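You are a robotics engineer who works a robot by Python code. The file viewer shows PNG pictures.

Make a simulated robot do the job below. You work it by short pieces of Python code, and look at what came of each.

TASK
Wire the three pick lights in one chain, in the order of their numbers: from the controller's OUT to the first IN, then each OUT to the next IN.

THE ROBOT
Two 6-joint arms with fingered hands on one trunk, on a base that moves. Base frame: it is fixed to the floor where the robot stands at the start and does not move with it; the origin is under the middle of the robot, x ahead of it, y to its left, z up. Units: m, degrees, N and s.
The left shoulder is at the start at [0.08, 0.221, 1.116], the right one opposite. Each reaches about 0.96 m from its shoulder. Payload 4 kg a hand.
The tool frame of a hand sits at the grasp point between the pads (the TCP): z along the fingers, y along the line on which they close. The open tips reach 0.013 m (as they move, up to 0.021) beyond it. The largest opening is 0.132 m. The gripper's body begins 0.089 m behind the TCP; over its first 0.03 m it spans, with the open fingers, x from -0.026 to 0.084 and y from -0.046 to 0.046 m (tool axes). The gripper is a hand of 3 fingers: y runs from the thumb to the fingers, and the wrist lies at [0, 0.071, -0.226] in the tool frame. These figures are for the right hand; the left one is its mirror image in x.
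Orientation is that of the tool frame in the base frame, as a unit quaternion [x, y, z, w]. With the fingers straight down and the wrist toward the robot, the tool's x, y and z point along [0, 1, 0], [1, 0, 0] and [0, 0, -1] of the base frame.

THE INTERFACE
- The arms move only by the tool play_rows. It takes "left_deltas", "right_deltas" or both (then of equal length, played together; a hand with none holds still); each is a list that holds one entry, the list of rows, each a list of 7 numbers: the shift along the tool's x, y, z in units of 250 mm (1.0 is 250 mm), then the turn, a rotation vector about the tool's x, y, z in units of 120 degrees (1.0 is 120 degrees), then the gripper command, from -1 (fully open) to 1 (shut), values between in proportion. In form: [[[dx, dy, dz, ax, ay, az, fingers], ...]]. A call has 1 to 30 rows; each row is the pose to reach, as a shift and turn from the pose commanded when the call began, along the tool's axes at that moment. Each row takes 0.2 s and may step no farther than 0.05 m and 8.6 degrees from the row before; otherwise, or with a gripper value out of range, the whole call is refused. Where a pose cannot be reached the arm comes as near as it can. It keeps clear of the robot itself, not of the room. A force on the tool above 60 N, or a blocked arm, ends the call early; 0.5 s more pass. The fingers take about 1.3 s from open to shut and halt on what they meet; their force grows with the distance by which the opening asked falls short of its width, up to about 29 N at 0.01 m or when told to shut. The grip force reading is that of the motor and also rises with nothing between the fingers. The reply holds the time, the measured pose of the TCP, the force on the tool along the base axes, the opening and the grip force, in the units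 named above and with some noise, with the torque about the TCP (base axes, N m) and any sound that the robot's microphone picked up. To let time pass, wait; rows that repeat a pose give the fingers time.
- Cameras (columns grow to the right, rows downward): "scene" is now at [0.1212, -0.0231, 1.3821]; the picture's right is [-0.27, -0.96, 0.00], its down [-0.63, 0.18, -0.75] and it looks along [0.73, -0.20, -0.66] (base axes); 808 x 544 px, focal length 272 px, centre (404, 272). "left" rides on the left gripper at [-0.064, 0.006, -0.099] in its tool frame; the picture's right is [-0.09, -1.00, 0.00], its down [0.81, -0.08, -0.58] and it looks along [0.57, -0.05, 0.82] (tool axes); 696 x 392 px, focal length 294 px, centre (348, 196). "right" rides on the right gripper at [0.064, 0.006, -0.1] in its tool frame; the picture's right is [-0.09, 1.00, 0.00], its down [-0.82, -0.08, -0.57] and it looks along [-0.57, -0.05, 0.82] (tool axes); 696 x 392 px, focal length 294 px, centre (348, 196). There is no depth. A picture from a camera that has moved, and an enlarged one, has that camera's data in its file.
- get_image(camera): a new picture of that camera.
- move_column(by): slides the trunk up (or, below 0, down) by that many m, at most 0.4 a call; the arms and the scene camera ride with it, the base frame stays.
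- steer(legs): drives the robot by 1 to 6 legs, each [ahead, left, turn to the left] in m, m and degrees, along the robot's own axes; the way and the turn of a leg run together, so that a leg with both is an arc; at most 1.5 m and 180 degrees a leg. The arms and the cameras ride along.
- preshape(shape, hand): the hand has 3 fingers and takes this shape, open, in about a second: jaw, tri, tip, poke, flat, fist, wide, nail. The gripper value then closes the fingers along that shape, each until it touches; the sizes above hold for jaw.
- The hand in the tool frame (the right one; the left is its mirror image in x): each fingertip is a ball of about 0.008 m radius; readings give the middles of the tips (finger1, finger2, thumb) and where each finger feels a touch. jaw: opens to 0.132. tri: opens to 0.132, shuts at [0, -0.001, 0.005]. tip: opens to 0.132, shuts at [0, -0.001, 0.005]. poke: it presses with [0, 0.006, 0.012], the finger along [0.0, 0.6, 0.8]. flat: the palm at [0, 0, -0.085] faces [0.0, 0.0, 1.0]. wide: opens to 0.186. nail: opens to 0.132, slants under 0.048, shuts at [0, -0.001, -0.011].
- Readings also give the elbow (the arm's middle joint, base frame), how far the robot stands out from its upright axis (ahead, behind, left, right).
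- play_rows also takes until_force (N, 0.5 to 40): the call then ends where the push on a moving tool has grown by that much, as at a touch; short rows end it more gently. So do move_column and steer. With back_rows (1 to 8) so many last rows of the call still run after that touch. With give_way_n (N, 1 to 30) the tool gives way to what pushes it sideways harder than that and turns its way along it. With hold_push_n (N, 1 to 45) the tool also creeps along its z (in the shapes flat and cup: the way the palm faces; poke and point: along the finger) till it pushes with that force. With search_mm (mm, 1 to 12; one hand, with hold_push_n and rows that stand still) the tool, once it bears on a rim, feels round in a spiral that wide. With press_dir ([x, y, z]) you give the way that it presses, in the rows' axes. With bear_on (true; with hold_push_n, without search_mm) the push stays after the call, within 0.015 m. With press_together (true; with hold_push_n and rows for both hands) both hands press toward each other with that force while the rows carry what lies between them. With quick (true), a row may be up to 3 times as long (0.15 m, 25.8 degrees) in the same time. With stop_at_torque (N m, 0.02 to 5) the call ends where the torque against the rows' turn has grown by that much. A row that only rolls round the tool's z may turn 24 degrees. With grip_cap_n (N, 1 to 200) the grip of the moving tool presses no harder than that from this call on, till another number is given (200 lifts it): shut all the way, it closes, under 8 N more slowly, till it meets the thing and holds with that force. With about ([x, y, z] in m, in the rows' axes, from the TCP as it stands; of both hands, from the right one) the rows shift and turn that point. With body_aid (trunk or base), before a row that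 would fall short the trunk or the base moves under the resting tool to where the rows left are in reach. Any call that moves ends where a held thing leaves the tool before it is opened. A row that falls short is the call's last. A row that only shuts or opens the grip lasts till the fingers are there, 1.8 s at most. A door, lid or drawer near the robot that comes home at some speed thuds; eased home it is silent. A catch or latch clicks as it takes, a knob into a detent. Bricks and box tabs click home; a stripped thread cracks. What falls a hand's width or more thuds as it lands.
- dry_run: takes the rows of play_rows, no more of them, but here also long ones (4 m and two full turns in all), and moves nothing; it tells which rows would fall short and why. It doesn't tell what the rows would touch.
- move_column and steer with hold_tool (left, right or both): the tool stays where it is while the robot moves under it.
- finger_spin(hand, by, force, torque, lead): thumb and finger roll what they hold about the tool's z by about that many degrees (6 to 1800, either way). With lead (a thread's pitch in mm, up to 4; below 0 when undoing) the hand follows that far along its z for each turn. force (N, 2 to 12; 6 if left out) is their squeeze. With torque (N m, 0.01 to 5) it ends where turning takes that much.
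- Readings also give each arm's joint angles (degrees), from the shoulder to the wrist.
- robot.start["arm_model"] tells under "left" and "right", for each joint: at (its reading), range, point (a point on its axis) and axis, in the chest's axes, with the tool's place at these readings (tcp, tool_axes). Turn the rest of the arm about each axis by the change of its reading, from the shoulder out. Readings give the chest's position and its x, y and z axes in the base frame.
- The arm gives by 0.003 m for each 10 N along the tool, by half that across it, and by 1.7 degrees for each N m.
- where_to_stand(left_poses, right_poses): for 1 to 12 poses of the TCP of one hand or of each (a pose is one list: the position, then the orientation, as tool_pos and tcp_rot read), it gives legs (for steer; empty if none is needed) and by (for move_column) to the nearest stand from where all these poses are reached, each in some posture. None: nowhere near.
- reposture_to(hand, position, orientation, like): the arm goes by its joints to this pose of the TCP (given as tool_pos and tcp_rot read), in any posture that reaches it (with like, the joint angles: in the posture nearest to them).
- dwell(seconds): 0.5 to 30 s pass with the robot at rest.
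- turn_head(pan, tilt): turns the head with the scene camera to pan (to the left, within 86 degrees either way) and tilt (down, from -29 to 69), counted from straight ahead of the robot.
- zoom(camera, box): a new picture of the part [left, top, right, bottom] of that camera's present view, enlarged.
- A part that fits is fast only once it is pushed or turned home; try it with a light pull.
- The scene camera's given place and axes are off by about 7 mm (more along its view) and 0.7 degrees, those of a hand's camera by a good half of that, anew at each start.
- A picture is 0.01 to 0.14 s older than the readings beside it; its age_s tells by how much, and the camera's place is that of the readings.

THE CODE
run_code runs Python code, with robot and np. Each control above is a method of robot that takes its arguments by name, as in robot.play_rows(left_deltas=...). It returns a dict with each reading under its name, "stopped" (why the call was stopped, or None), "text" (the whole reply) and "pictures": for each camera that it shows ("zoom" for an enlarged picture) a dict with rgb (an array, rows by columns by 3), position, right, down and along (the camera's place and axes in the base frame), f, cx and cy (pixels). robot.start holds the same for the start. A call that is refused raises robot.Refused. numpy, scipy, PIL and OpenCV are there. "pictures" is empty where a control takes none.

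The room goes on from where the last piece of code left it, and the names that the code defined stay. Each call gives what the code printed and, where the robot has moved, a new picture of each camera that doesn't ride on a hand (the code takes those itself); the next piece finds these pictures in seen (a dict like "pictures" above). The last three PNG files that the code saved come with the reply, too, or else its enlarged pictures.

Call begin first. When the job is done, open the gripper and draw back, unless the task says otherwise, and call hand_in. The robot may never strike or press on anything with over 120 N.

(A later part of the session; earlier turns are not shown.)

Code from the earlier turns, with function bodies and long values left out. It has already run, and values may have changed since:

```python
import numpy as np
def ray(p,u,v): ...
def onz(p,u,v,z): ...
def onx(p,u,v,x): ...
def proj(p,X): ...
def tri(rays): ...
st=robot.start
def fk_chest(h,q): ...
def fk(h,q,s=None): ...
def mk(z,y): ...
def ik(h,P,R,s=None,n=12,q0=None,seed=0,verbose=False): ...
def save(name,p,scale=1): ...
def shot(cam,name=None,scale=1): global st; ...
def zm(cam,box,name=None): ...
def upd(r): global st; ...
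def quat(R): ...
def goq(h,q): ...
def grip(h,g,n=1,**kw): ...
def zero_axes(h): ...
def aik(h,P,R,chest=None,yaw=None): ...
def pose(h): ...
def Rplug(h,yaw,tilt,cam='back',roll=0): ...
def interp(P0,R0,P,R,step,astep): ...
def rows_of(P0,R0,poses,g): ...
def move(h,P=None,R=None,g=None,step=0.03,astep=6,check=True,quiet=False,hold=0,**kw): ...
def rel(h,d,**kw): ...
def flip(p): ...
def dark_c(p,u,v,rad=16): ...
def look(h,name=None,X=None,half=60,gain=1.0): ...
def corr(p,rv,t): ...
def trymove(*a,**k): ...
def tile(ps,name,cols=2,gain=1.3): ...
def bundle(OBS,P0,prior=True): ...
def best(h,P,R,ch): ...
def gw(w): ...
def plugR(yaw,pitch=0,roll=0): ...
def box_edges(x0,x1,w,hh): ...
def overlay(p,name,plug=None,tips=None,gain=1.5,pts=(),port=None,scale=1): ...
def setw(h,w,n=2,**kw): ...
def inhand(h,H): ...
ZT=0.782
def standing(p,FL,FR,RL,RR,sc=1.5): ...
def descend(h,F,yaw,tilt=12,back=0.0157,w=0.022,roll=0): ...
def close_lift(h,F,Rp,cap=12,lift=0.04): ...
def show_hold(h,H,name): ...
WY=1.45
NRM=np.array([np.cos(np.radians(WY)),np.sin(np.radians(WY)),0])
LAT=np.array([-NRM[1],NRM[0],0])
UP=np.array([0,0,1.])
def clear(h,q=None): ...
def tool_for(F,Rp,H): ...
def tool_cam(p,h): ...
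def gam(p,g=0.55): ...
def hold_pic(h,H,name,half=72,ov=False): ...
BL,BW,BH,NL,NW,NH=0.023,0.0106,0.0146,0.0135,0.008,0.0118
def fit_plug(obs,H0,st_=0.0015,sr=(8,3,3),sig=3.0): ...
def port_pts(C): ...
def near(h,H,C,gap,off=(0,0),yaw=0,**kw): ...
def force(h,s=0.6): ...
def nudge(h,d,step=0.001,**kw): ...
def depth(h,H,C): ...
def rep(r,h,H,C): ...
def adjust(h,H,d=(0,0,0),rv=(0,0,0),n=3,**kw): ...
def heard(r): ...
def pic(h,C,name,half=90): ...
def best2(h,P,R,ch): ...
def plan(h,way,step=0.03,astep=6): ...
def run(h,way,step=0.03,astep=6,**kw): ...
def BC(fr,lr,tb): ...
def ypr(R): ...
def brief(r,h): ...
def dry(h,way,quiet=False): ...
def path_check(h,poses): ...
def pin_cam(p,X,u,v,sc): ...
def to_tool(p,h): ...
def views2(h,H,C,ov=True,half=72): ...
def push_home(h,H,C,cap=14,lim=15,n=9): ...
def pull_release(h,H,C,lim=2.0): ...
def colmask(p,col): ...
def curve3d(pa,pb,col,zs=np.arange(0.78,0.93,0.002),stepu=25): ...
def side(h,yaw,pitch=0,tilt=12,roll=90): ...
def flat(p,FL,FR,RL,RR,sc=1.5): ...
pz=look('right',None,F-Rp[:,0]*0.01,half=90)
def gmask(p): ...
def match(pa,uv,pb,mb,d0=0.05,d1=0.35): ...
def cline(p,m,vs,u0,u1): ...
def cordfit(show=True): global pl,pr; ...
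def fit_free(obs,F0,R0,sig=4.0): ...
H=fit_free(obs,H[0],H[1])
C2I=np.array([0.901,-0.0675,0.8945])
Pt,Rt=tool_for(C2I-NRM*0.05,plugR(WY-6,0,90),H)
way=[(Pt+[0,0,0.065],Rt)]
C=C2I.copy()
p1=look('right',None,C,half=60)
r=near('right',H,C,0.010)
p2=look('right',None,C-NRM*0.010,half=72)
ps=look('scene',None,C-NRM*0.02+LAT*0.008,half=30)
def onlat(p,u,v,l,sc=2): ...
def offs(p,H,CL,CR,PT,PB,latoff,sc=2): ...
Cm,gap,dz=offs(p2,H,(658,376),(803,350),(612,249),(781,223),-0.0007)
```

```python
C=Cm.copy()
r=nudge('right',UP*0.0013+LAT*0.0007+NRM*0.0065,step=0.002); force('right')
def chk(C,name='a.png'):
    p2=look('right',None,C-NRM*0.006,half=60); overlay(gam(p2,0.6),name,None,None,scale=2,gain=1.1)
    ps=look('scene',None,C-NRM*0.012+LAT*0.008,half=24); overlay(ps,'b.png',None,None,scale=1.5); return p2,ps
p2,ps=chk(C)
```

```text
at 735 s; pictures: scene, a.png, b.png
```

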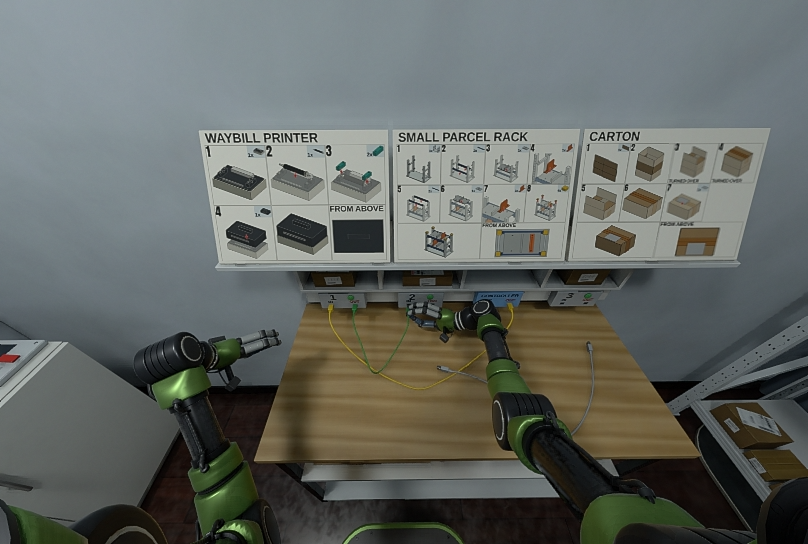

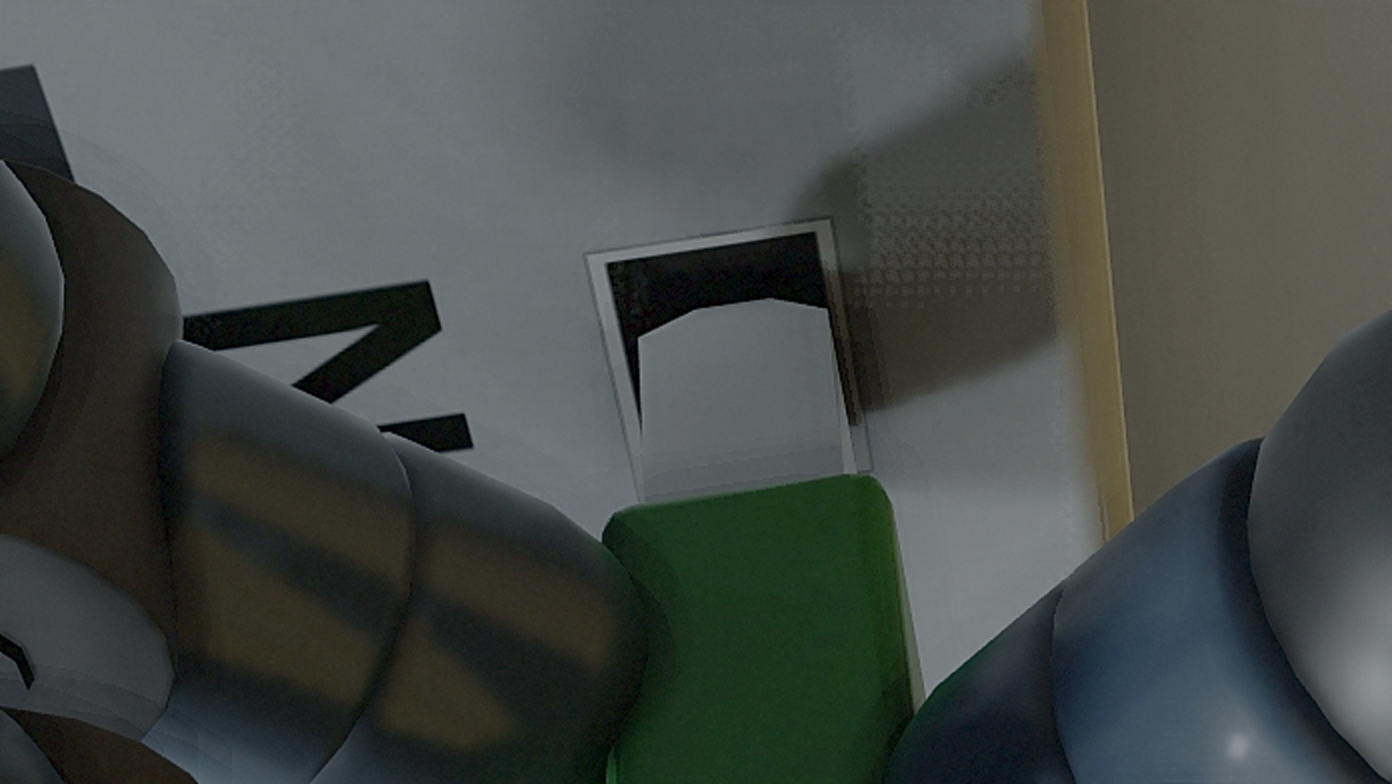

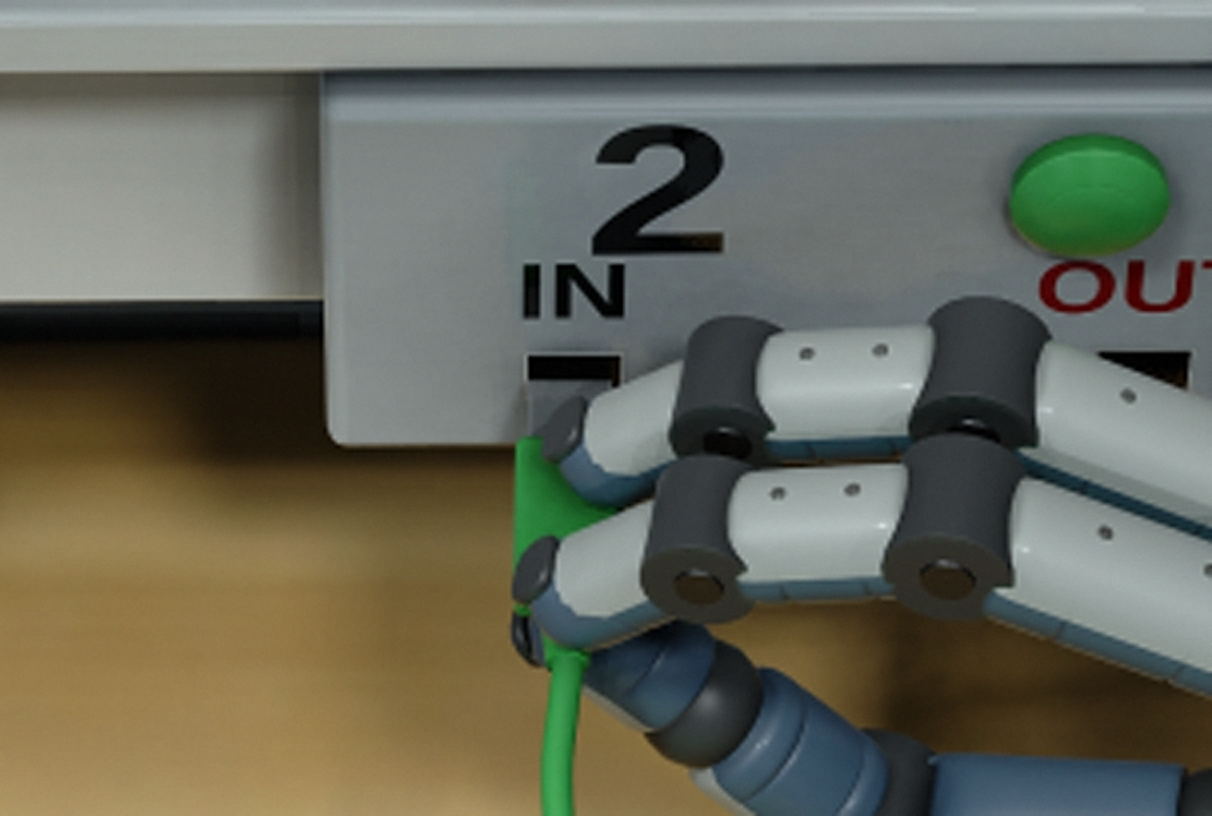

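```python
Cm,gap,dz=offs(p2,H,(638,338),(827,308),(607,264),(815,232),0.0006); print(Cm)
r=nudge('right',UP*dz-LAT*0.0006); force('right')
P0=pose('right')[0]
r=nudge('right',NRM*(gap+0.007),step=0.001,until_force=5); rep(r,'right',H,Cm); print((pose('right')[0]-P0)@NRM,force('right'))
p2,ps=chk(C)
```

```text
nose h 7.87 port h 8.79 gap to tip 1.86 port above nose 0.56 model err [ 1.8  0.  -0.4]
[ 0.9007 -0.0676  0.8943]
stop:  | tip in/left/up mm [ 5.4 -0.4 -0.6] F [-4.2, -0.1, 0.5] T [0.01, 0.01, 0.04] w 0.0065 [[0.0114, 0.004, 0.0063], [-0.0119, 0.0072, 0.0056], [0.0001, -0.0044, 0.004]] []
0.007507720239357612 [-4.06  0.05 -0.25]
at 743 s; pictures: scene, a.png, b.png
```

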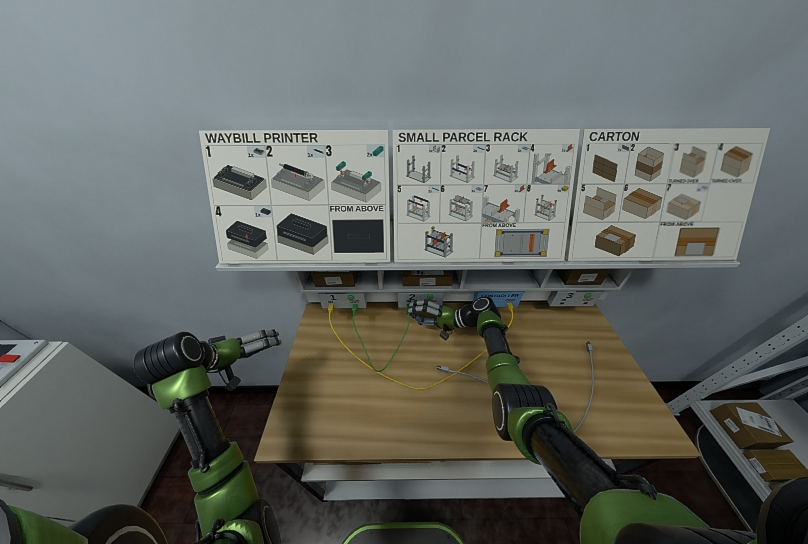

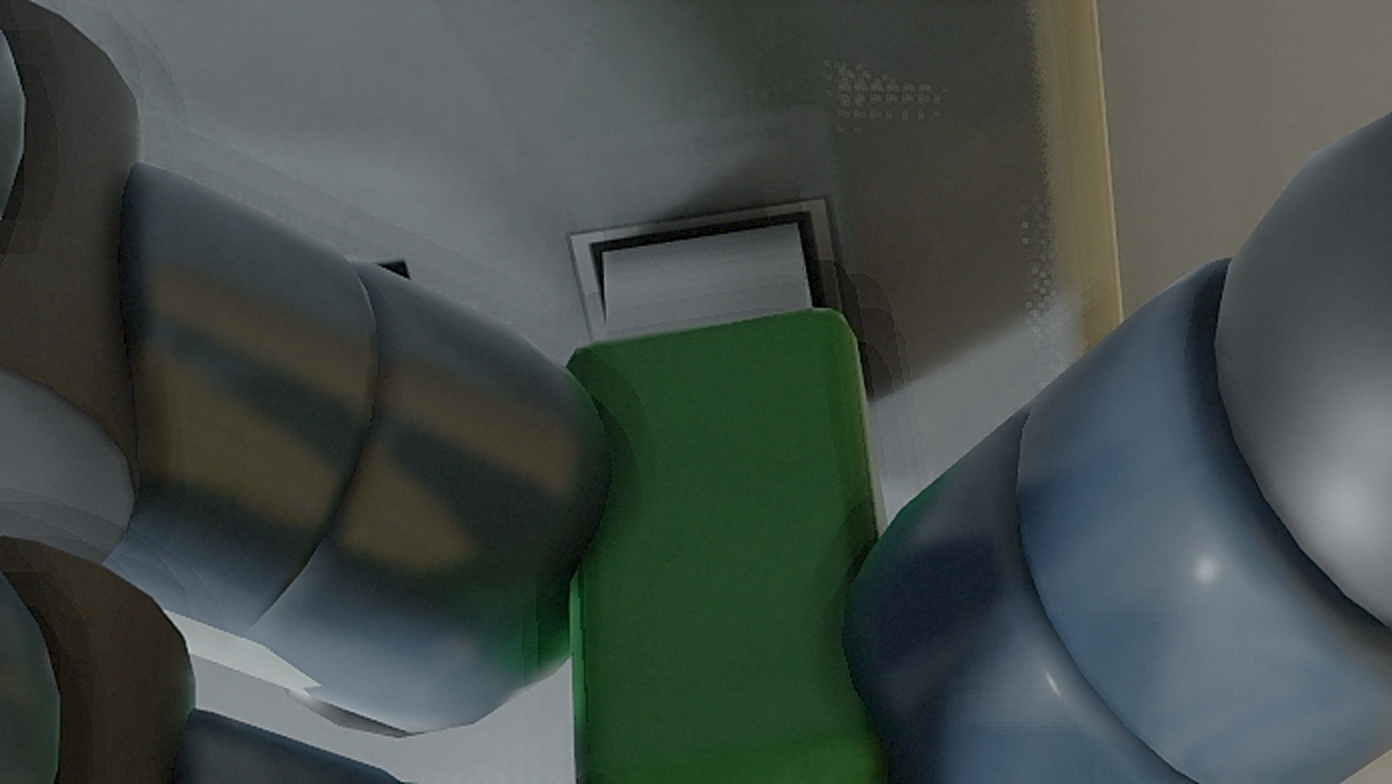

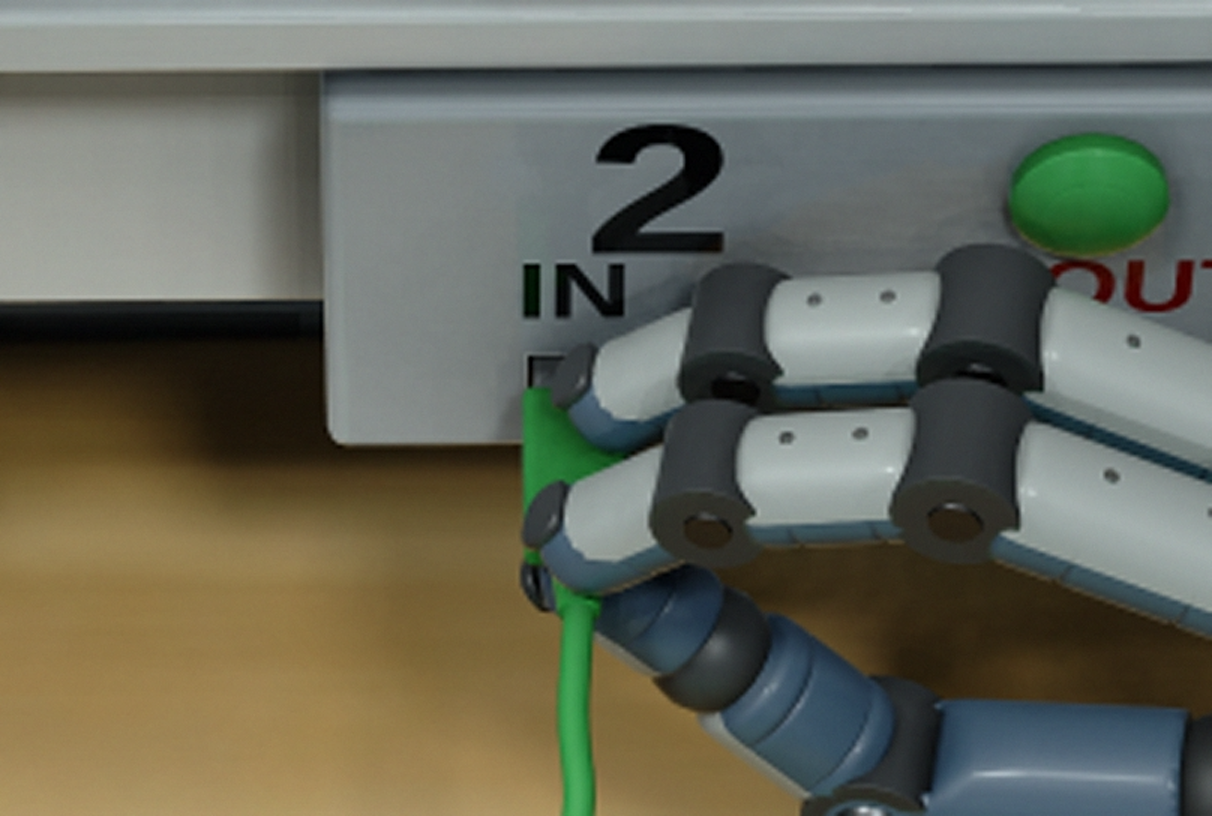

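```python
C=Cm.copy()
r=nudge('right',NRM*0.002,step=0.0007,until_force=4); rep(r,'right',H,C); print(force('right'))
r=nudge('right',-NRM*0.001); print(force('right'))
Fi,Ri=inhand('right',H); P,R=pose('right'); print('tcp rel',((P-C)@NRM,(P-C)@LAT,(P-C)[2]),'front',(Fi-C)@NRM)
r=setw('right',0.017,3); print(r.get('right_touch'))
Rn=Rplug('right',WY,16,roll=94); Pn=C+NRM*((Fi-C)@NRM-0.0208)-LAT*0.0068
move('right',Pn,Rn,step=0.002,astep=2); print(st.get('right_touch'))
p2=look('right',None,C-NRM*0.015,half=80); overlay(gam(p2,0.6),'a.png',(Fi,Ri),None,scale=2,gain=1.1)
ps=look('scene',None,C-NRM*0.012-LAT*0.02,half=30); overlay(ps,'b.png',None,None,scale=1.5)
```

```text
stop:  | tip in/left/up mm [7.8 0.2 0.2] F [-5.5, -0.7, 0.6] T [0.01, -0.04, 0.06] w 0.0065 [[0.0109, 0.004, 0.0056], [-0.0109, 0.0055, 0.0057], [0.0002, -0.0051, 0.0045]] []
[-6.18 -0.56  0.4 ]
[-5.1   0.06  0.44]
tcp rel (np.float64(-0.02537907037725094), np.float64(-0.006800242097758202), np.float64(-0.0014140254032569688)) front -0.005044670939252788
None
right t 751.1 stop None pos [0.8741, -0.0774, 0.8944] F [-0.1, 1.1, -0.1] w 0.0161 gf 0.0 q [3.8, 30.2, 0.0, 55.4, 54.3, -78.4, -85.7] []
None
at 751 s; pictures: scene, a.png, b.png
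```

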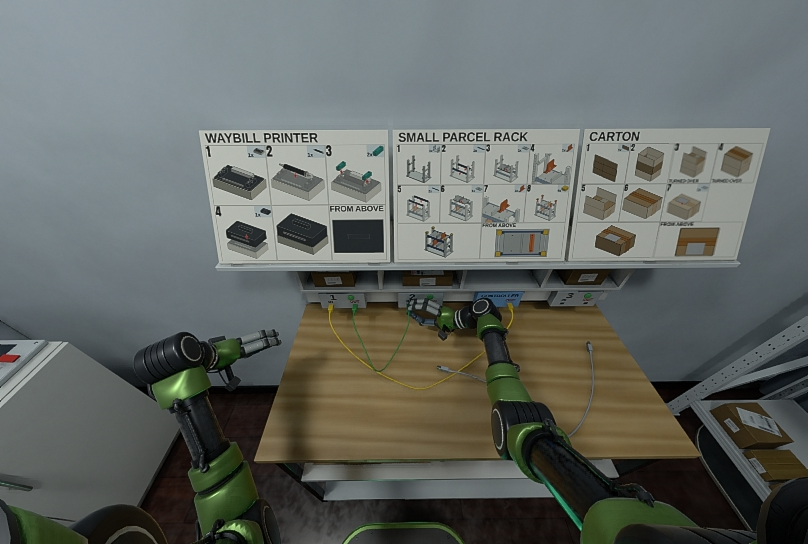

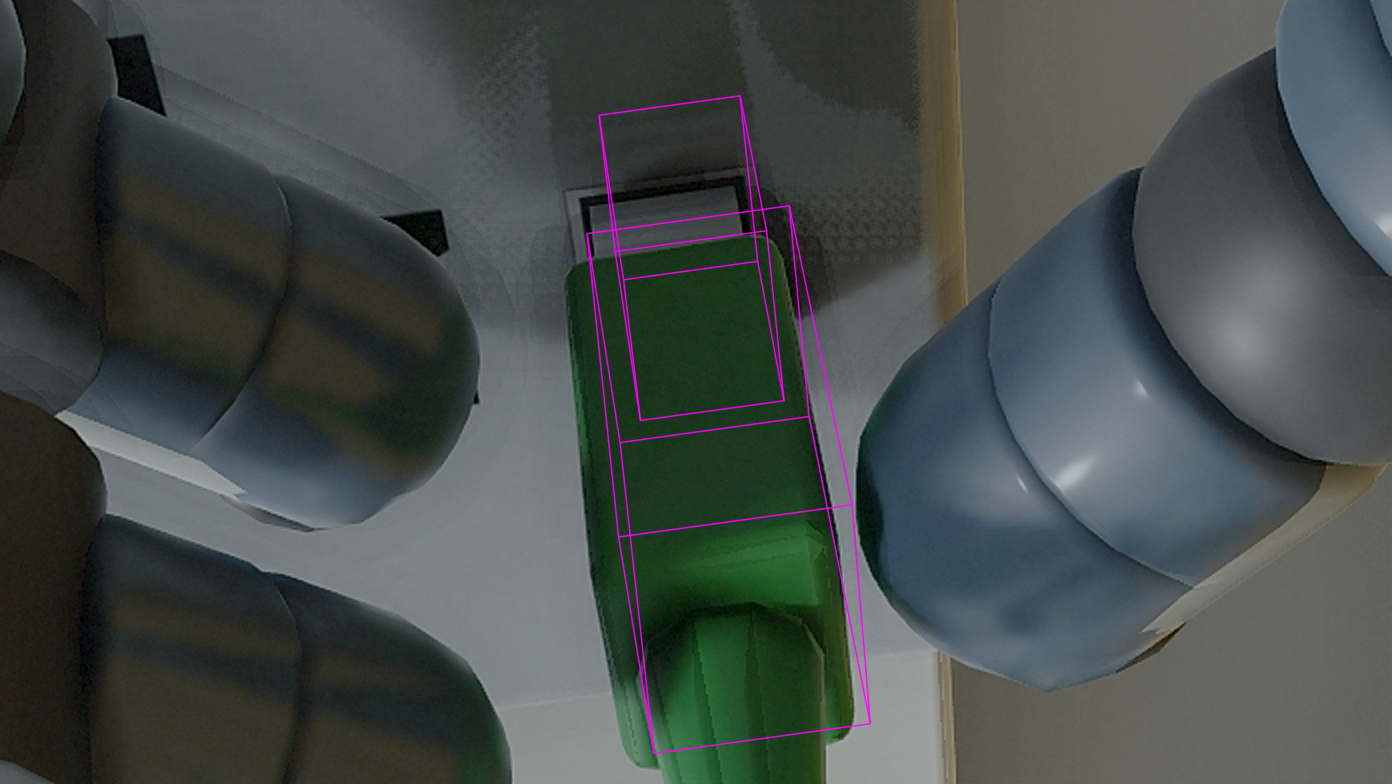

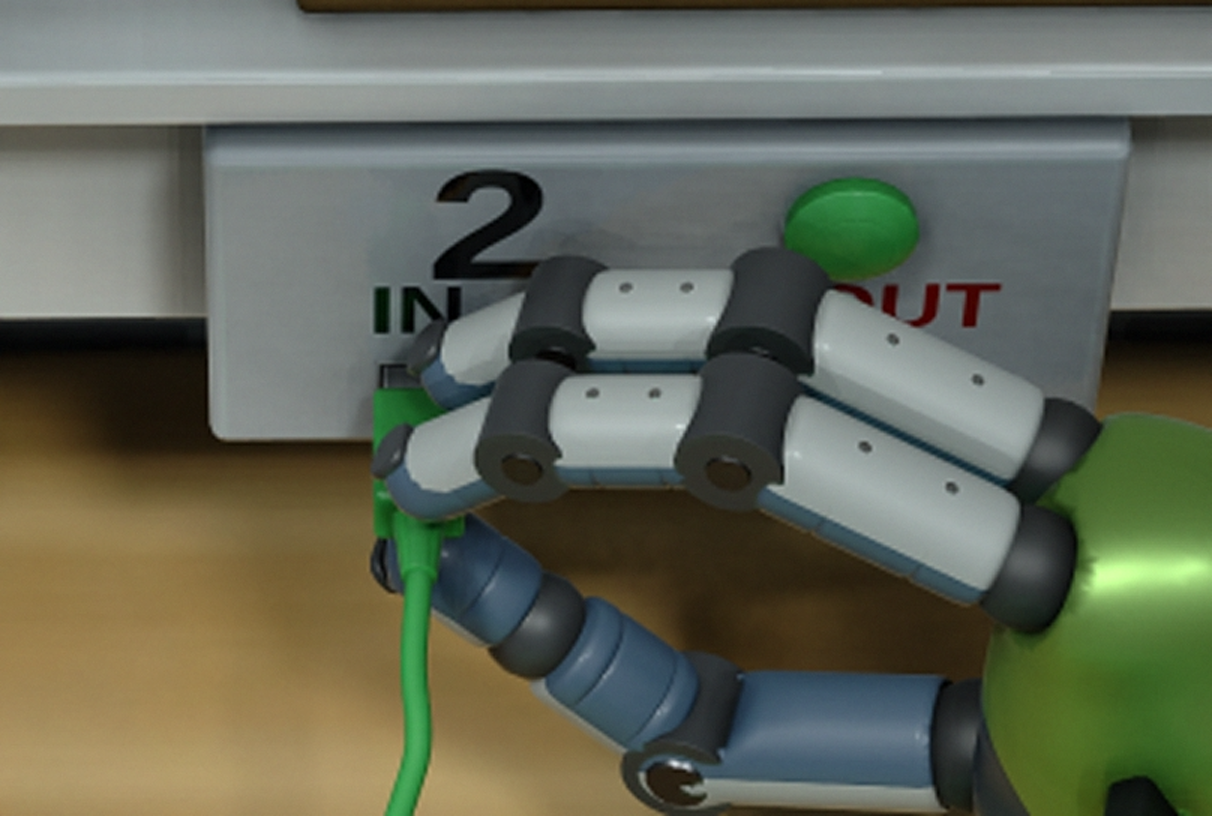

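```python
r=nudge('right',LAT*0.0018-NRM*0.0008); 
P,R=pose('right'); Fa=C-NRM*0.006; H=(R.T@(Fa-P),R.T@plugR(WY,0,90))
sn=push_home('right',H,C,cap=14,lim=13.5); print(sn)
p2=look('right',None,C-NRM*0.010,half=72); overlay(gam(p2,0.6),'a.png',None,None,scale=2,gain=1.1)
ps=look('scene',None,C-NRM*0.012-LAT*0.02,half=30); overlay(ps,'b.png',None,None,scale=1.5)
```

```text
stop:  | tip in/left/up mm [ 6.8  0.2 -0.2] F [0.0, 0.4, -0.5] T [-0.01, 0.02, 0.0] w 0.0051 [[0.0111, 0.0046, 0.0039], [-0.0107, 0.0056, 0.0052], [0.0008, -0.0055, 0.0044]] []
[[0.0121, 0.01, 0.0053], [-0.0121, 0.0118, 0.0067], [0.0002, -0.0119, 0.0039]] [-0.25  0.37  0.11]
0.3 [-3.89 -0.47  0.04] [] [[0.0112, 0.0035, 0.0038], [-0.0107, 0.006, 0.0057], [-0.0006, -0.0046, 0.0036]]
2.1 [-8.37 -1.03  0.24] [] [[0.0104, 0.0042, 0.0041], [-0.0108, 0.0057, 0.0051], [0.0002, -0.0052, 0.0049]]
3.0 [-10.32  -1.02   0.28] [] [[0.0101, 0.0042, 0.0045], [-0.011, 0.0064, 0.0045], [-0.0003, -0.0046, 0.0037]]
3.4 [-11.26  -0.91   0.74] [] [[0.0096, 0.0041, 0.0035], [-0.0119, 0.0066, 0.0046], [-0.0006, -0.0048, 0.0042]]
7.1 [-8.72 -0.77  0.22] ['heard: snap'] [[0.0092, 0.0043, 0.0045], [-0.0122, 0.0061, 0.0049], [0.0002, -0.0051, 0.0047]]
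7.6 [-10.06  -1.33  -0.39] [] [[0.0107, 0.0045, 0.0039], [-0.0117, 0.0057, 0.0045], [0.0003, -0.0059, 0.0037]]
7.9 [-13.83  -1.94  -0.09] [] [[0.0102, 0.0046, 0.0035], [-0.0129, 0.0075, 0.0072], [-0.0003, -0.0057, 0.0044]]
True
at 764 s; pictures: scene, a.png, b.png
```

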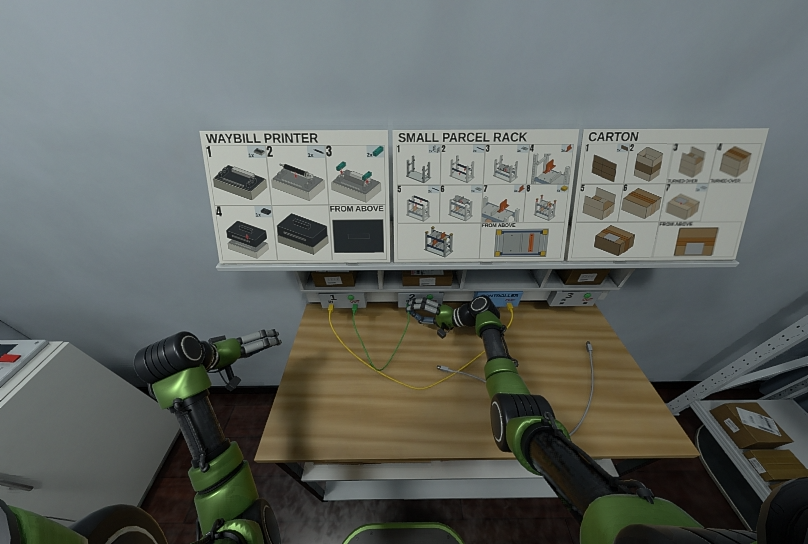

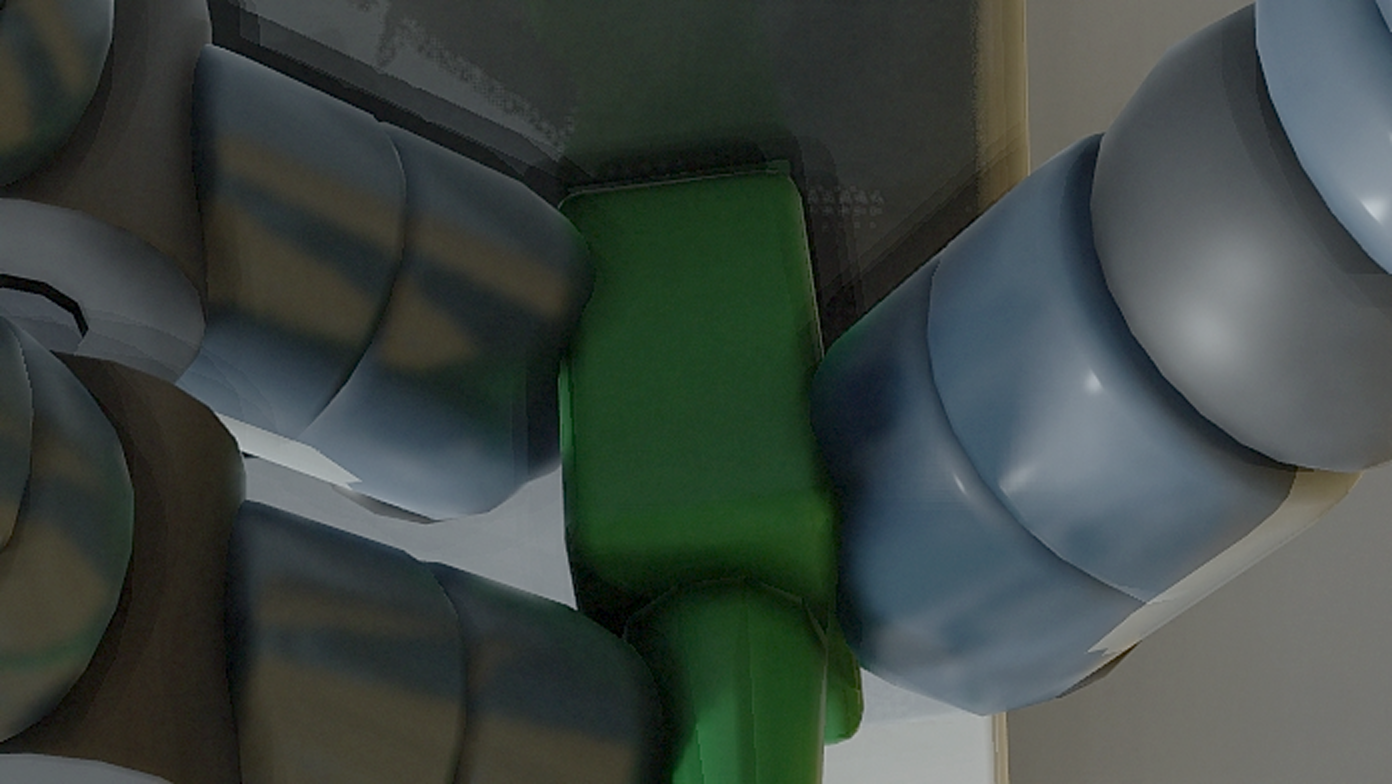

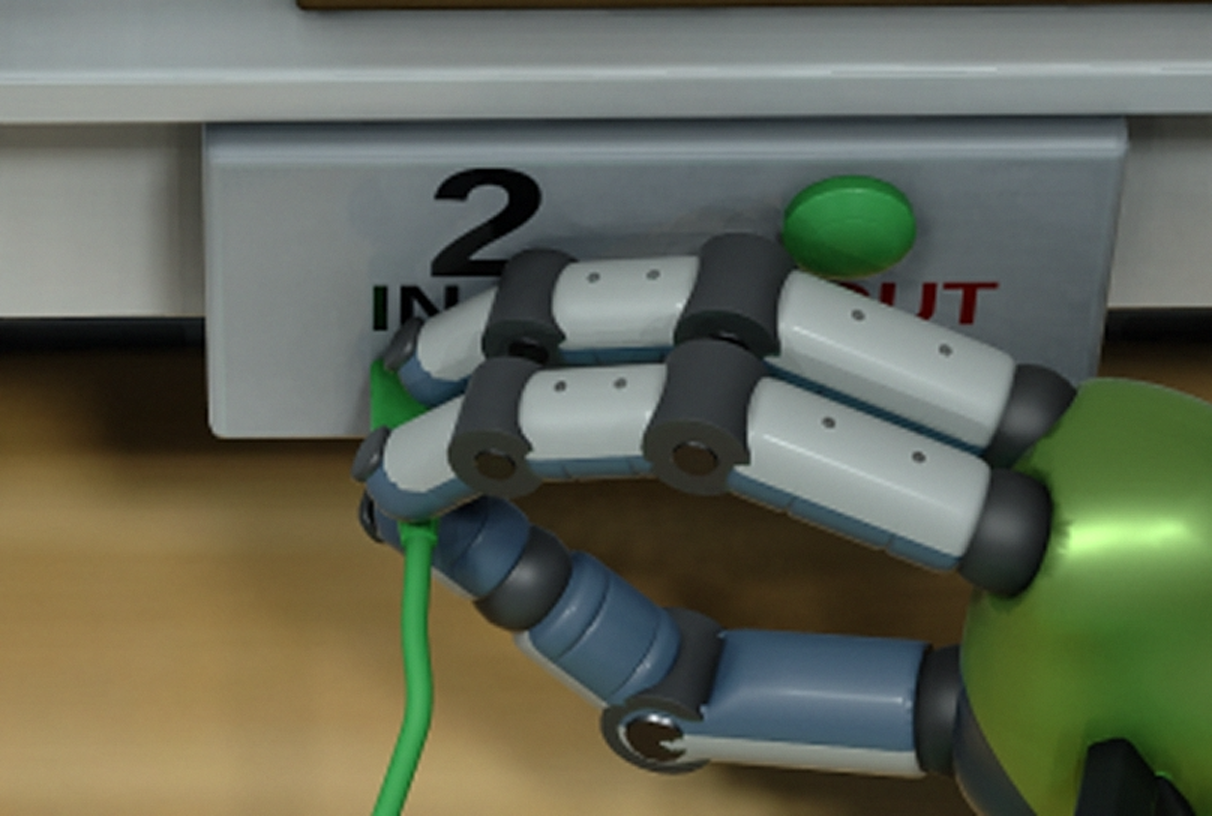

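```python
pull_release('right',H,C)
P,R=pose('right')
p2=look('right',None,C-NRM*0.010,half=60); overlay(gam(p2,0.6),'a.png',None,None,scale=1.5,gain=1.1)
move('right',P+[-0.03,-0.03,0.0],R,step=0.01)
p3=look('right','r.png',gain=1.3)
p=look('scene','s.png',np.array([0.80,-0.1,0.85]),half=130)
```

```text
-10.1 []; -4.7 []; -4.5 []; -1.8 []; 1.7 []; 2.0 []; 4.6 []; stop:  | tip in/left/up mm [13.5  1.8 -0.4] F [0.2, -0.4, 0.3] T [-0.01, 0.02, -0.03] w 0.0191 None []
right t 774.3 stop None pos [0.8599, -0.1131, 0.8915] F [0.0, 0.2, -0.5] w 0.019 gf 0.1 q [7.5, 28.0, 0.0, 58.8, 53.7, -82.0, -86.8] []
right t 775.8 stop None pos [0.8314, -0.1425, 0.892] F [0.1, 0.5, -0.9] w 0.019 gf 0.1 q [11.2, 23.1, 0.0, 66.6, 53.6, -86.7, -86.7] []
at 776 s; pictures: scene, a.png, r.png, s.png
```

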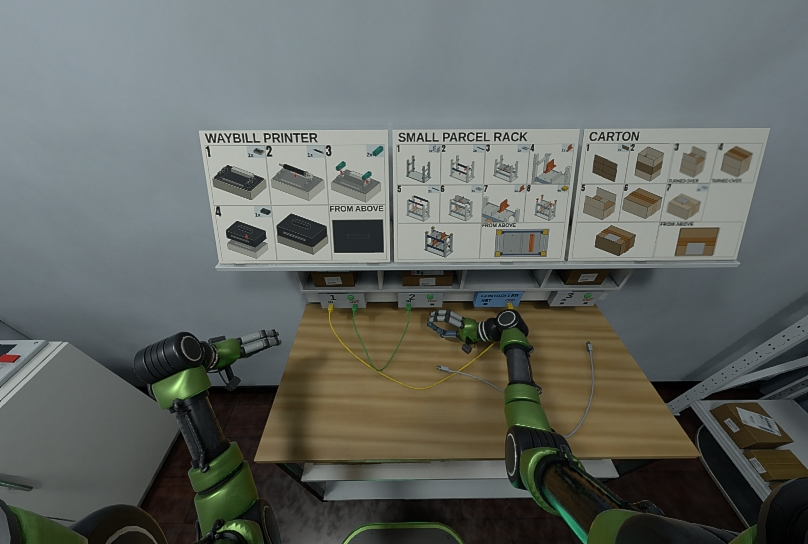

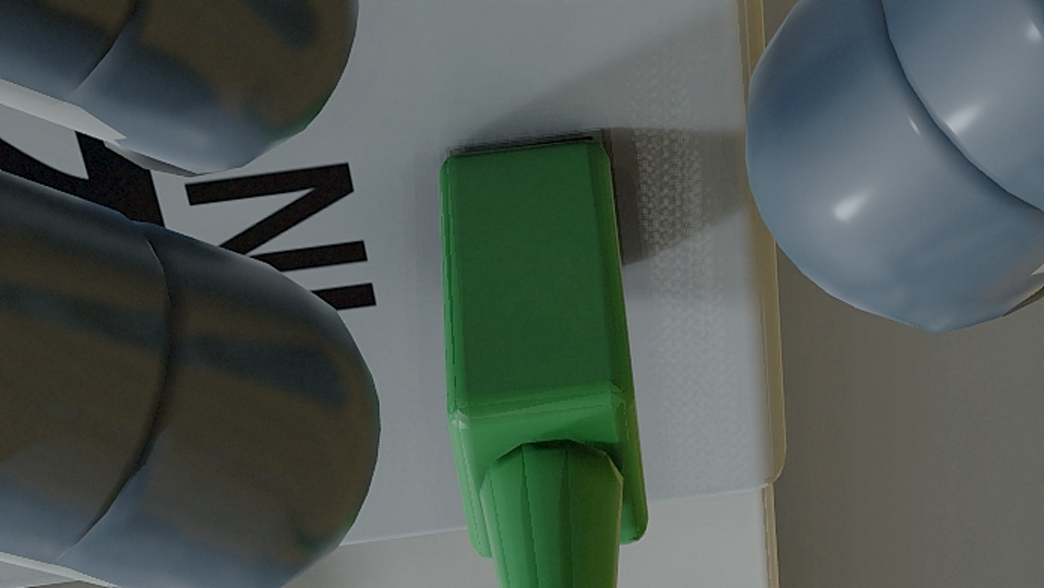

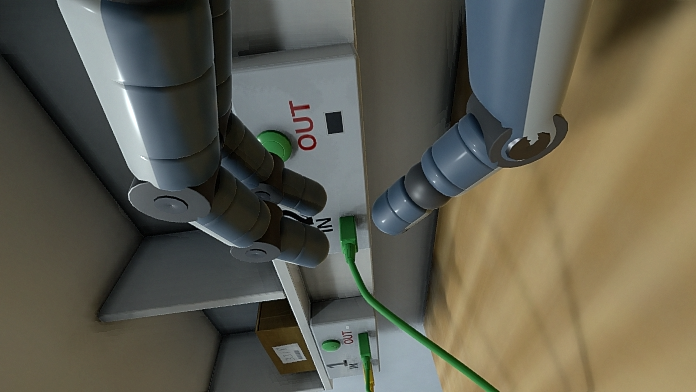

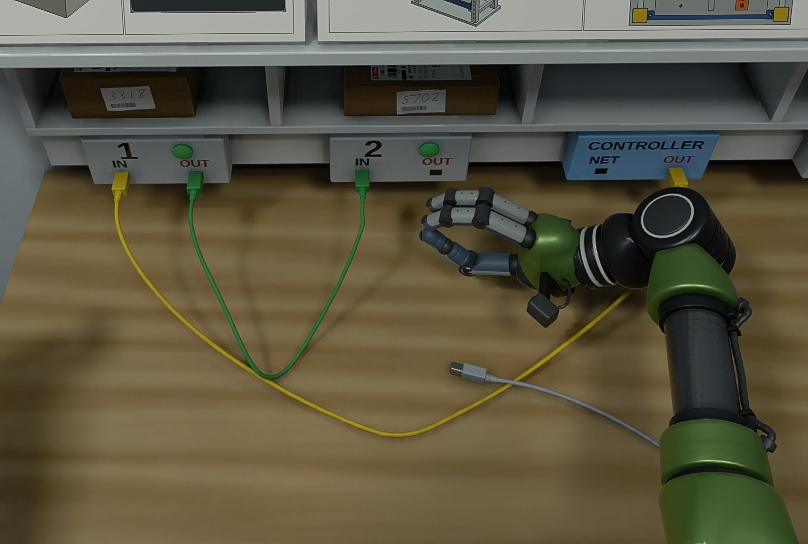

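```python
C2O=Cm-LAT*0.080; print(C2O, onx(p3,335,122,C2O[0]))
a=onz(p,452,367,ZT+0.012); b=onz(p,486,375,ZT+0.015); print(a,b,np.degrees(np.arctan2(*(a-b)[[1,0]])))
r=upd(robot.move_column(by=0.09)); print(r['stopped'],r['chest position'],pose('right')[0])
setw('right',0.03)
c=(a+b)/2
way=[(np.array([0.76,-0.17,0.95]),Rplug('right',10,20,roll=50)),(np.array([0.74,-0.18,0.90]),Rplug('right',40,15,roll=15)),(np.array([c[0]-0.003,c[1]-0.012,0.85]),Rplug('right',72,11))]
for P_,R_ in way: print(aik('right',P_,R_)[:2])
if dry('right',way): r=run('right',way,step=0.02,astep=6)
p2=look('right','r.png',gain=1.3)
pz=look('right',None,c,half=80); overlay(gam(pz,0.7),'a.png',None,None,scale=1.5,gain=1.1)
```

```text
[ 0.9027 -0.1475  0.8943] [ 0.9027 -0.1478  0.8943]
[ 0.7267 -0.1495  0.794 ] [ 0.7173 -0.1824  0.797 ] 74.08140270483
None [0.1753, -0.0575, 1.4094] [ 0.8316 -0.1424  0.9812]
[(np.float64(17.1), array([  4.1,  12. ,   0. ,  99.5,  11.1, -97.9, -85.6])), (np.float64(-4.9), array([   4.1,   12. ,    0. ,   99.5, -168.9,   97.9,   94.4]))]
[(np.float64(28.9), array([  -7.7,    9.8,    0. ,  100.3,  -15.6,  -86.1, -116. ])), (np.float64(-0.4), array([ -7.7,   9.8,   0. , 100.3, 164.4,  86.1,  64. ]))]
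[(np.float64(27.7), array([ -10.5,    1.4,    0. ,  100.9,  -12.6,  -62.6, -144.3])), (np.float64(-3.4), array([-10.5,   1.4,   0. , 100.9, 167.4,  62.6,  35.7]))]
dry: every row is in reach
right fingertips at the last pose, as now bent (base frame): [[0.694, -0.18, 0.843], [0.701, -0.158, 0.848], [0.742, -0.184, 0.846]]
Traceback (most recent call last):
  File "code159", line 8, in <module>
    if dry('right',way): r=run('right',way,step=0.02,astep=6)
                           ~~~^^^^^^^^^^^^^^^^^^^^^^^^^^^^^^^
  File "code66", line 9, in run
    ps=plan(h,way,step,astep); w,j,q=path_check(h,ps)
                                     ~~~~~~~~~~^^^^^^
  File "code86", line 11, in path_check
    if led<0.012 or gap<0.008: raise RuntimeError(f'wrist too near: ledge {led} face {gap}')
                               ^^^^^^^^^^^^^^^^^^^^^^^^^^^^^^^^^^^^^^^^^^^^^^^^^^^^^^^^^^^^^
RuntimeError: wrist too near: ledge 0.006 face 0.098
at 778 s; pictures: scene
```

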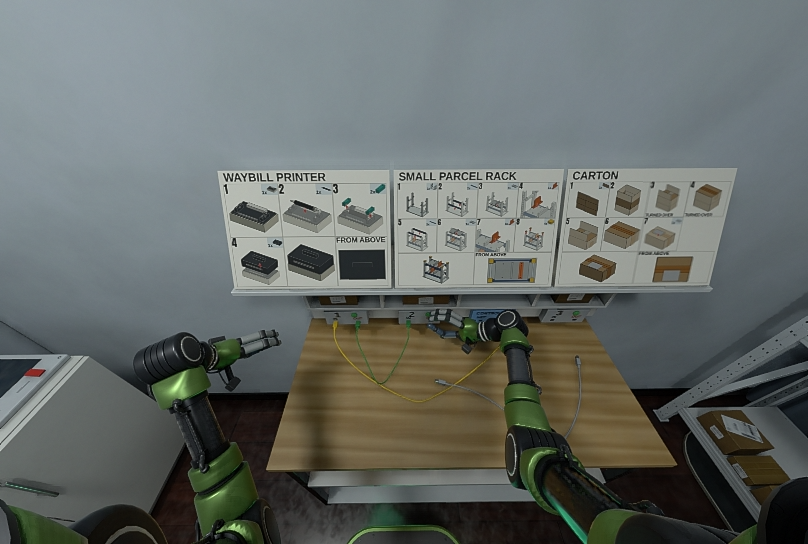

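```python
way=[(np.array([0.76,-0.16,0.95]),Rplug('right',0,20,roll=88)),(np.array([0.73,-0.17,0.93]),Rplug('right',10,20,roll=50)),(np.array([0.72,-0.18,0.89]),Rplug('right',40,15,roll=15)),(np.array([c[0]-0.003,c[1]-0.012,0.85]),Rplug('right',72,11))]
if dry('right',way): r=run('right',way,step=0.02,astep=6)
p2=look('right','r.png',gain=1.3)
pz=look('right',None,c,half=80); overlay(gam(pz,0.7),'a.png',None,None,scale=1.5,gain=1.1)
```

```text
dry: every row is in reach
right fingertips at the last pose, as now bent (base frame): [[0.694, -0.18, 0.843], [0.701, -0.158, 0.848], [0.742, -0.184, 0.846]]
right t 783.8 stop None pos [0.7192, -0.177, 0.8497] F [-0.4, 0.2, -0.3] w 0.0306 gf 0.0 q [-10.4, 1.1, 0.0, 101.3, -12.5, -62.9, -144.1] []
at 784 s; pictures: scene, r.png, a.png
```

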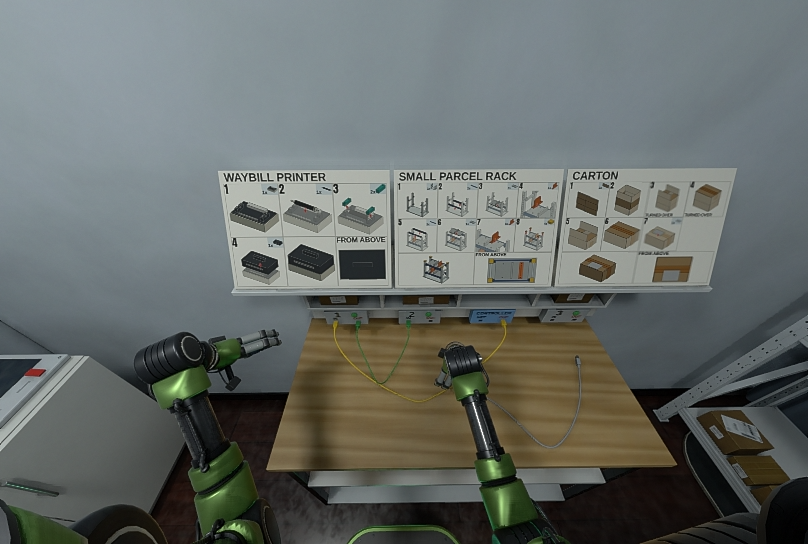

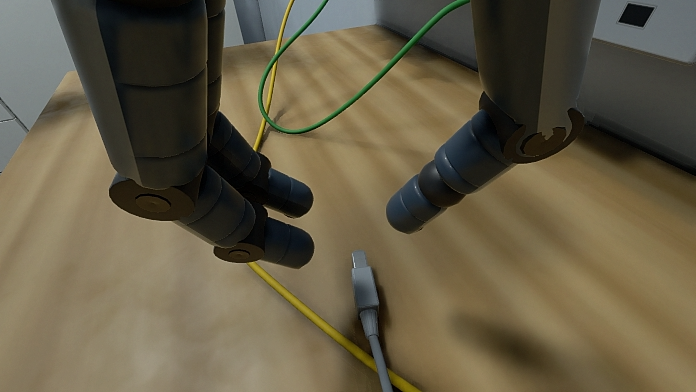

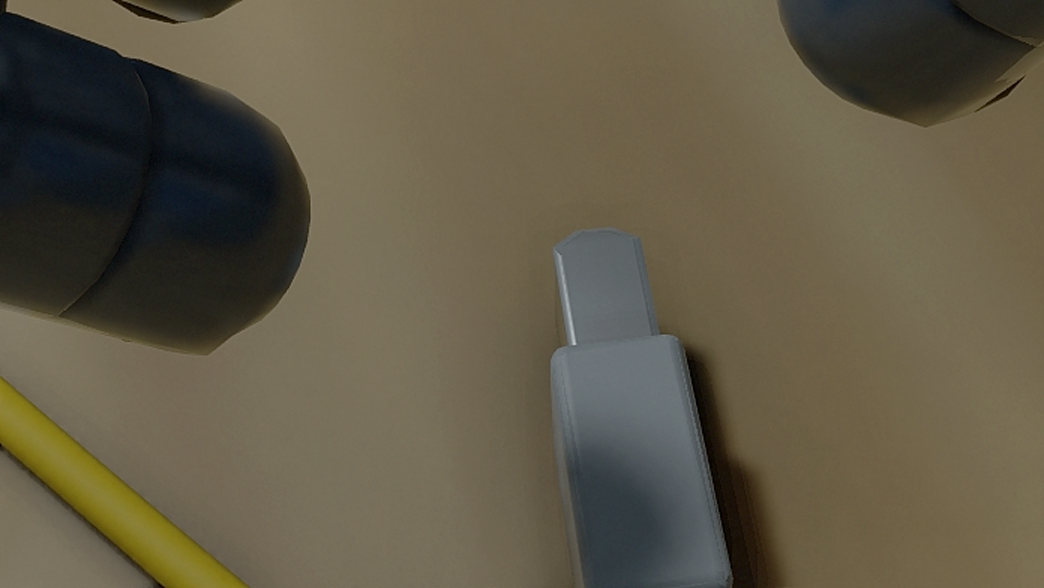

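```python
c=onz(p2,366,288,ZT+BH)
pz=look('right',None,c,half=80); overlay(gam(pz,0.7),'a.png',None,None,scale=1.5,gain=1.1)
print([onz(p2,u,v,ZT+0.003).round(3) for u,v in [(260,268),(300,305),(340,338),(375,365),(410,390)]],c)
```

```text
[array([ 0.675, -0.139,  0.785]), array([ 0.69 , -0.171,  0.785]), array([ 0.703, -0.195,  0.785]), array([ 0.714, -0.213,  0.785]), array([ 0.723, -0.228,  0.785])] [ 0.7238 -0.1818  0.7966]
at 784 s; pictures: a.png
```

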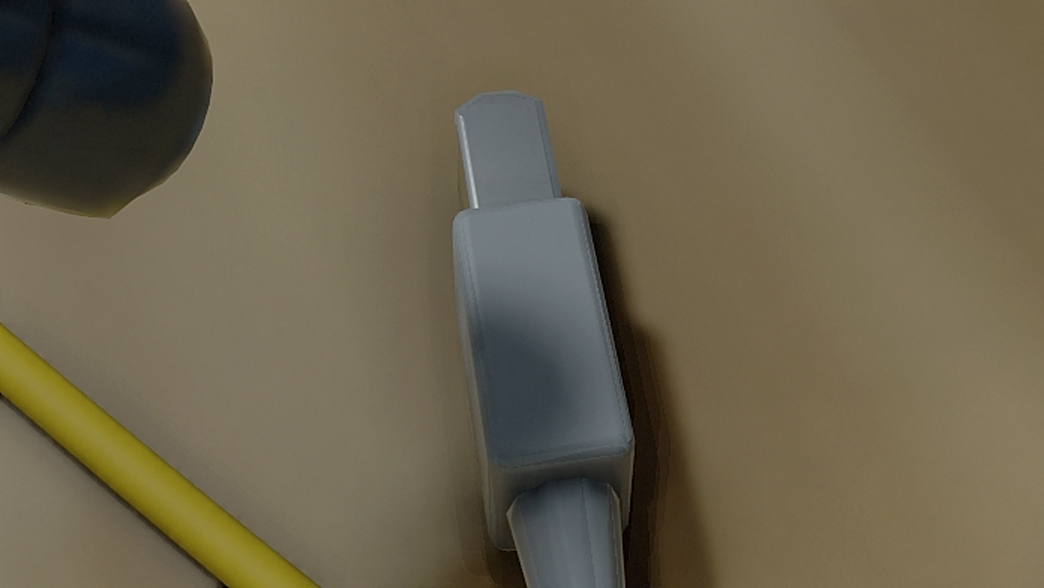

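```python
F,Rp,yaw=standing(pz,(457,214),(581,199),(494,467),(633,445))
r=descend('right',F,yaw,tilt=11,back=-0.002,w=0.020)
r=nudge('right',UP*0.001)
pz=look('right',None,F-Rp[:,0]*0.01,half=110); overlay(gam(pz,0.7),'b.png',(F,Rp),None,scale=1.5,gain=1.1)
r=nudge('right',-Rp[:,0]*0.0175,step=0.002,until_force=3); brief(r,'right')
pz=look('right',None,F-Rp[:,0]*0.015,half=110); overlay(gam(pz,0.7),'a.png',(F,Rp),None,scale=1.5,gain=1.1)
```

```text
len 0.021899116968361325 w 0.010480324581072628 0.01066528159684137 yaw 73.76344933199412 F [ 0.727  -0.1693  0.7893]
right t 788.8 stop stopped in row 10 (right hand): the force on the tool changed by as much as was asked; the commanded pose now lies on the row's line, as far along as the tool got pos [0.7283, -0.1681, 0.7974] F [0.4, 0.7, 0.9] w 0.0198 gf 0.1 q [-11.3, 2.5, 0.0, 90.8, -13.0, -53.5, -143.2] []
None
right t 791.8 stop None pos [0.7225, -0.1841, 0.7987] F [0.0, 0.6, 0.6] w 0.0198 gf 0.1 q [-8.9, 1.2, 0.0, 92.4, -11.0, -53.3, -146.2] []
at 792 s; pictures: scene, b.png, a.png
```

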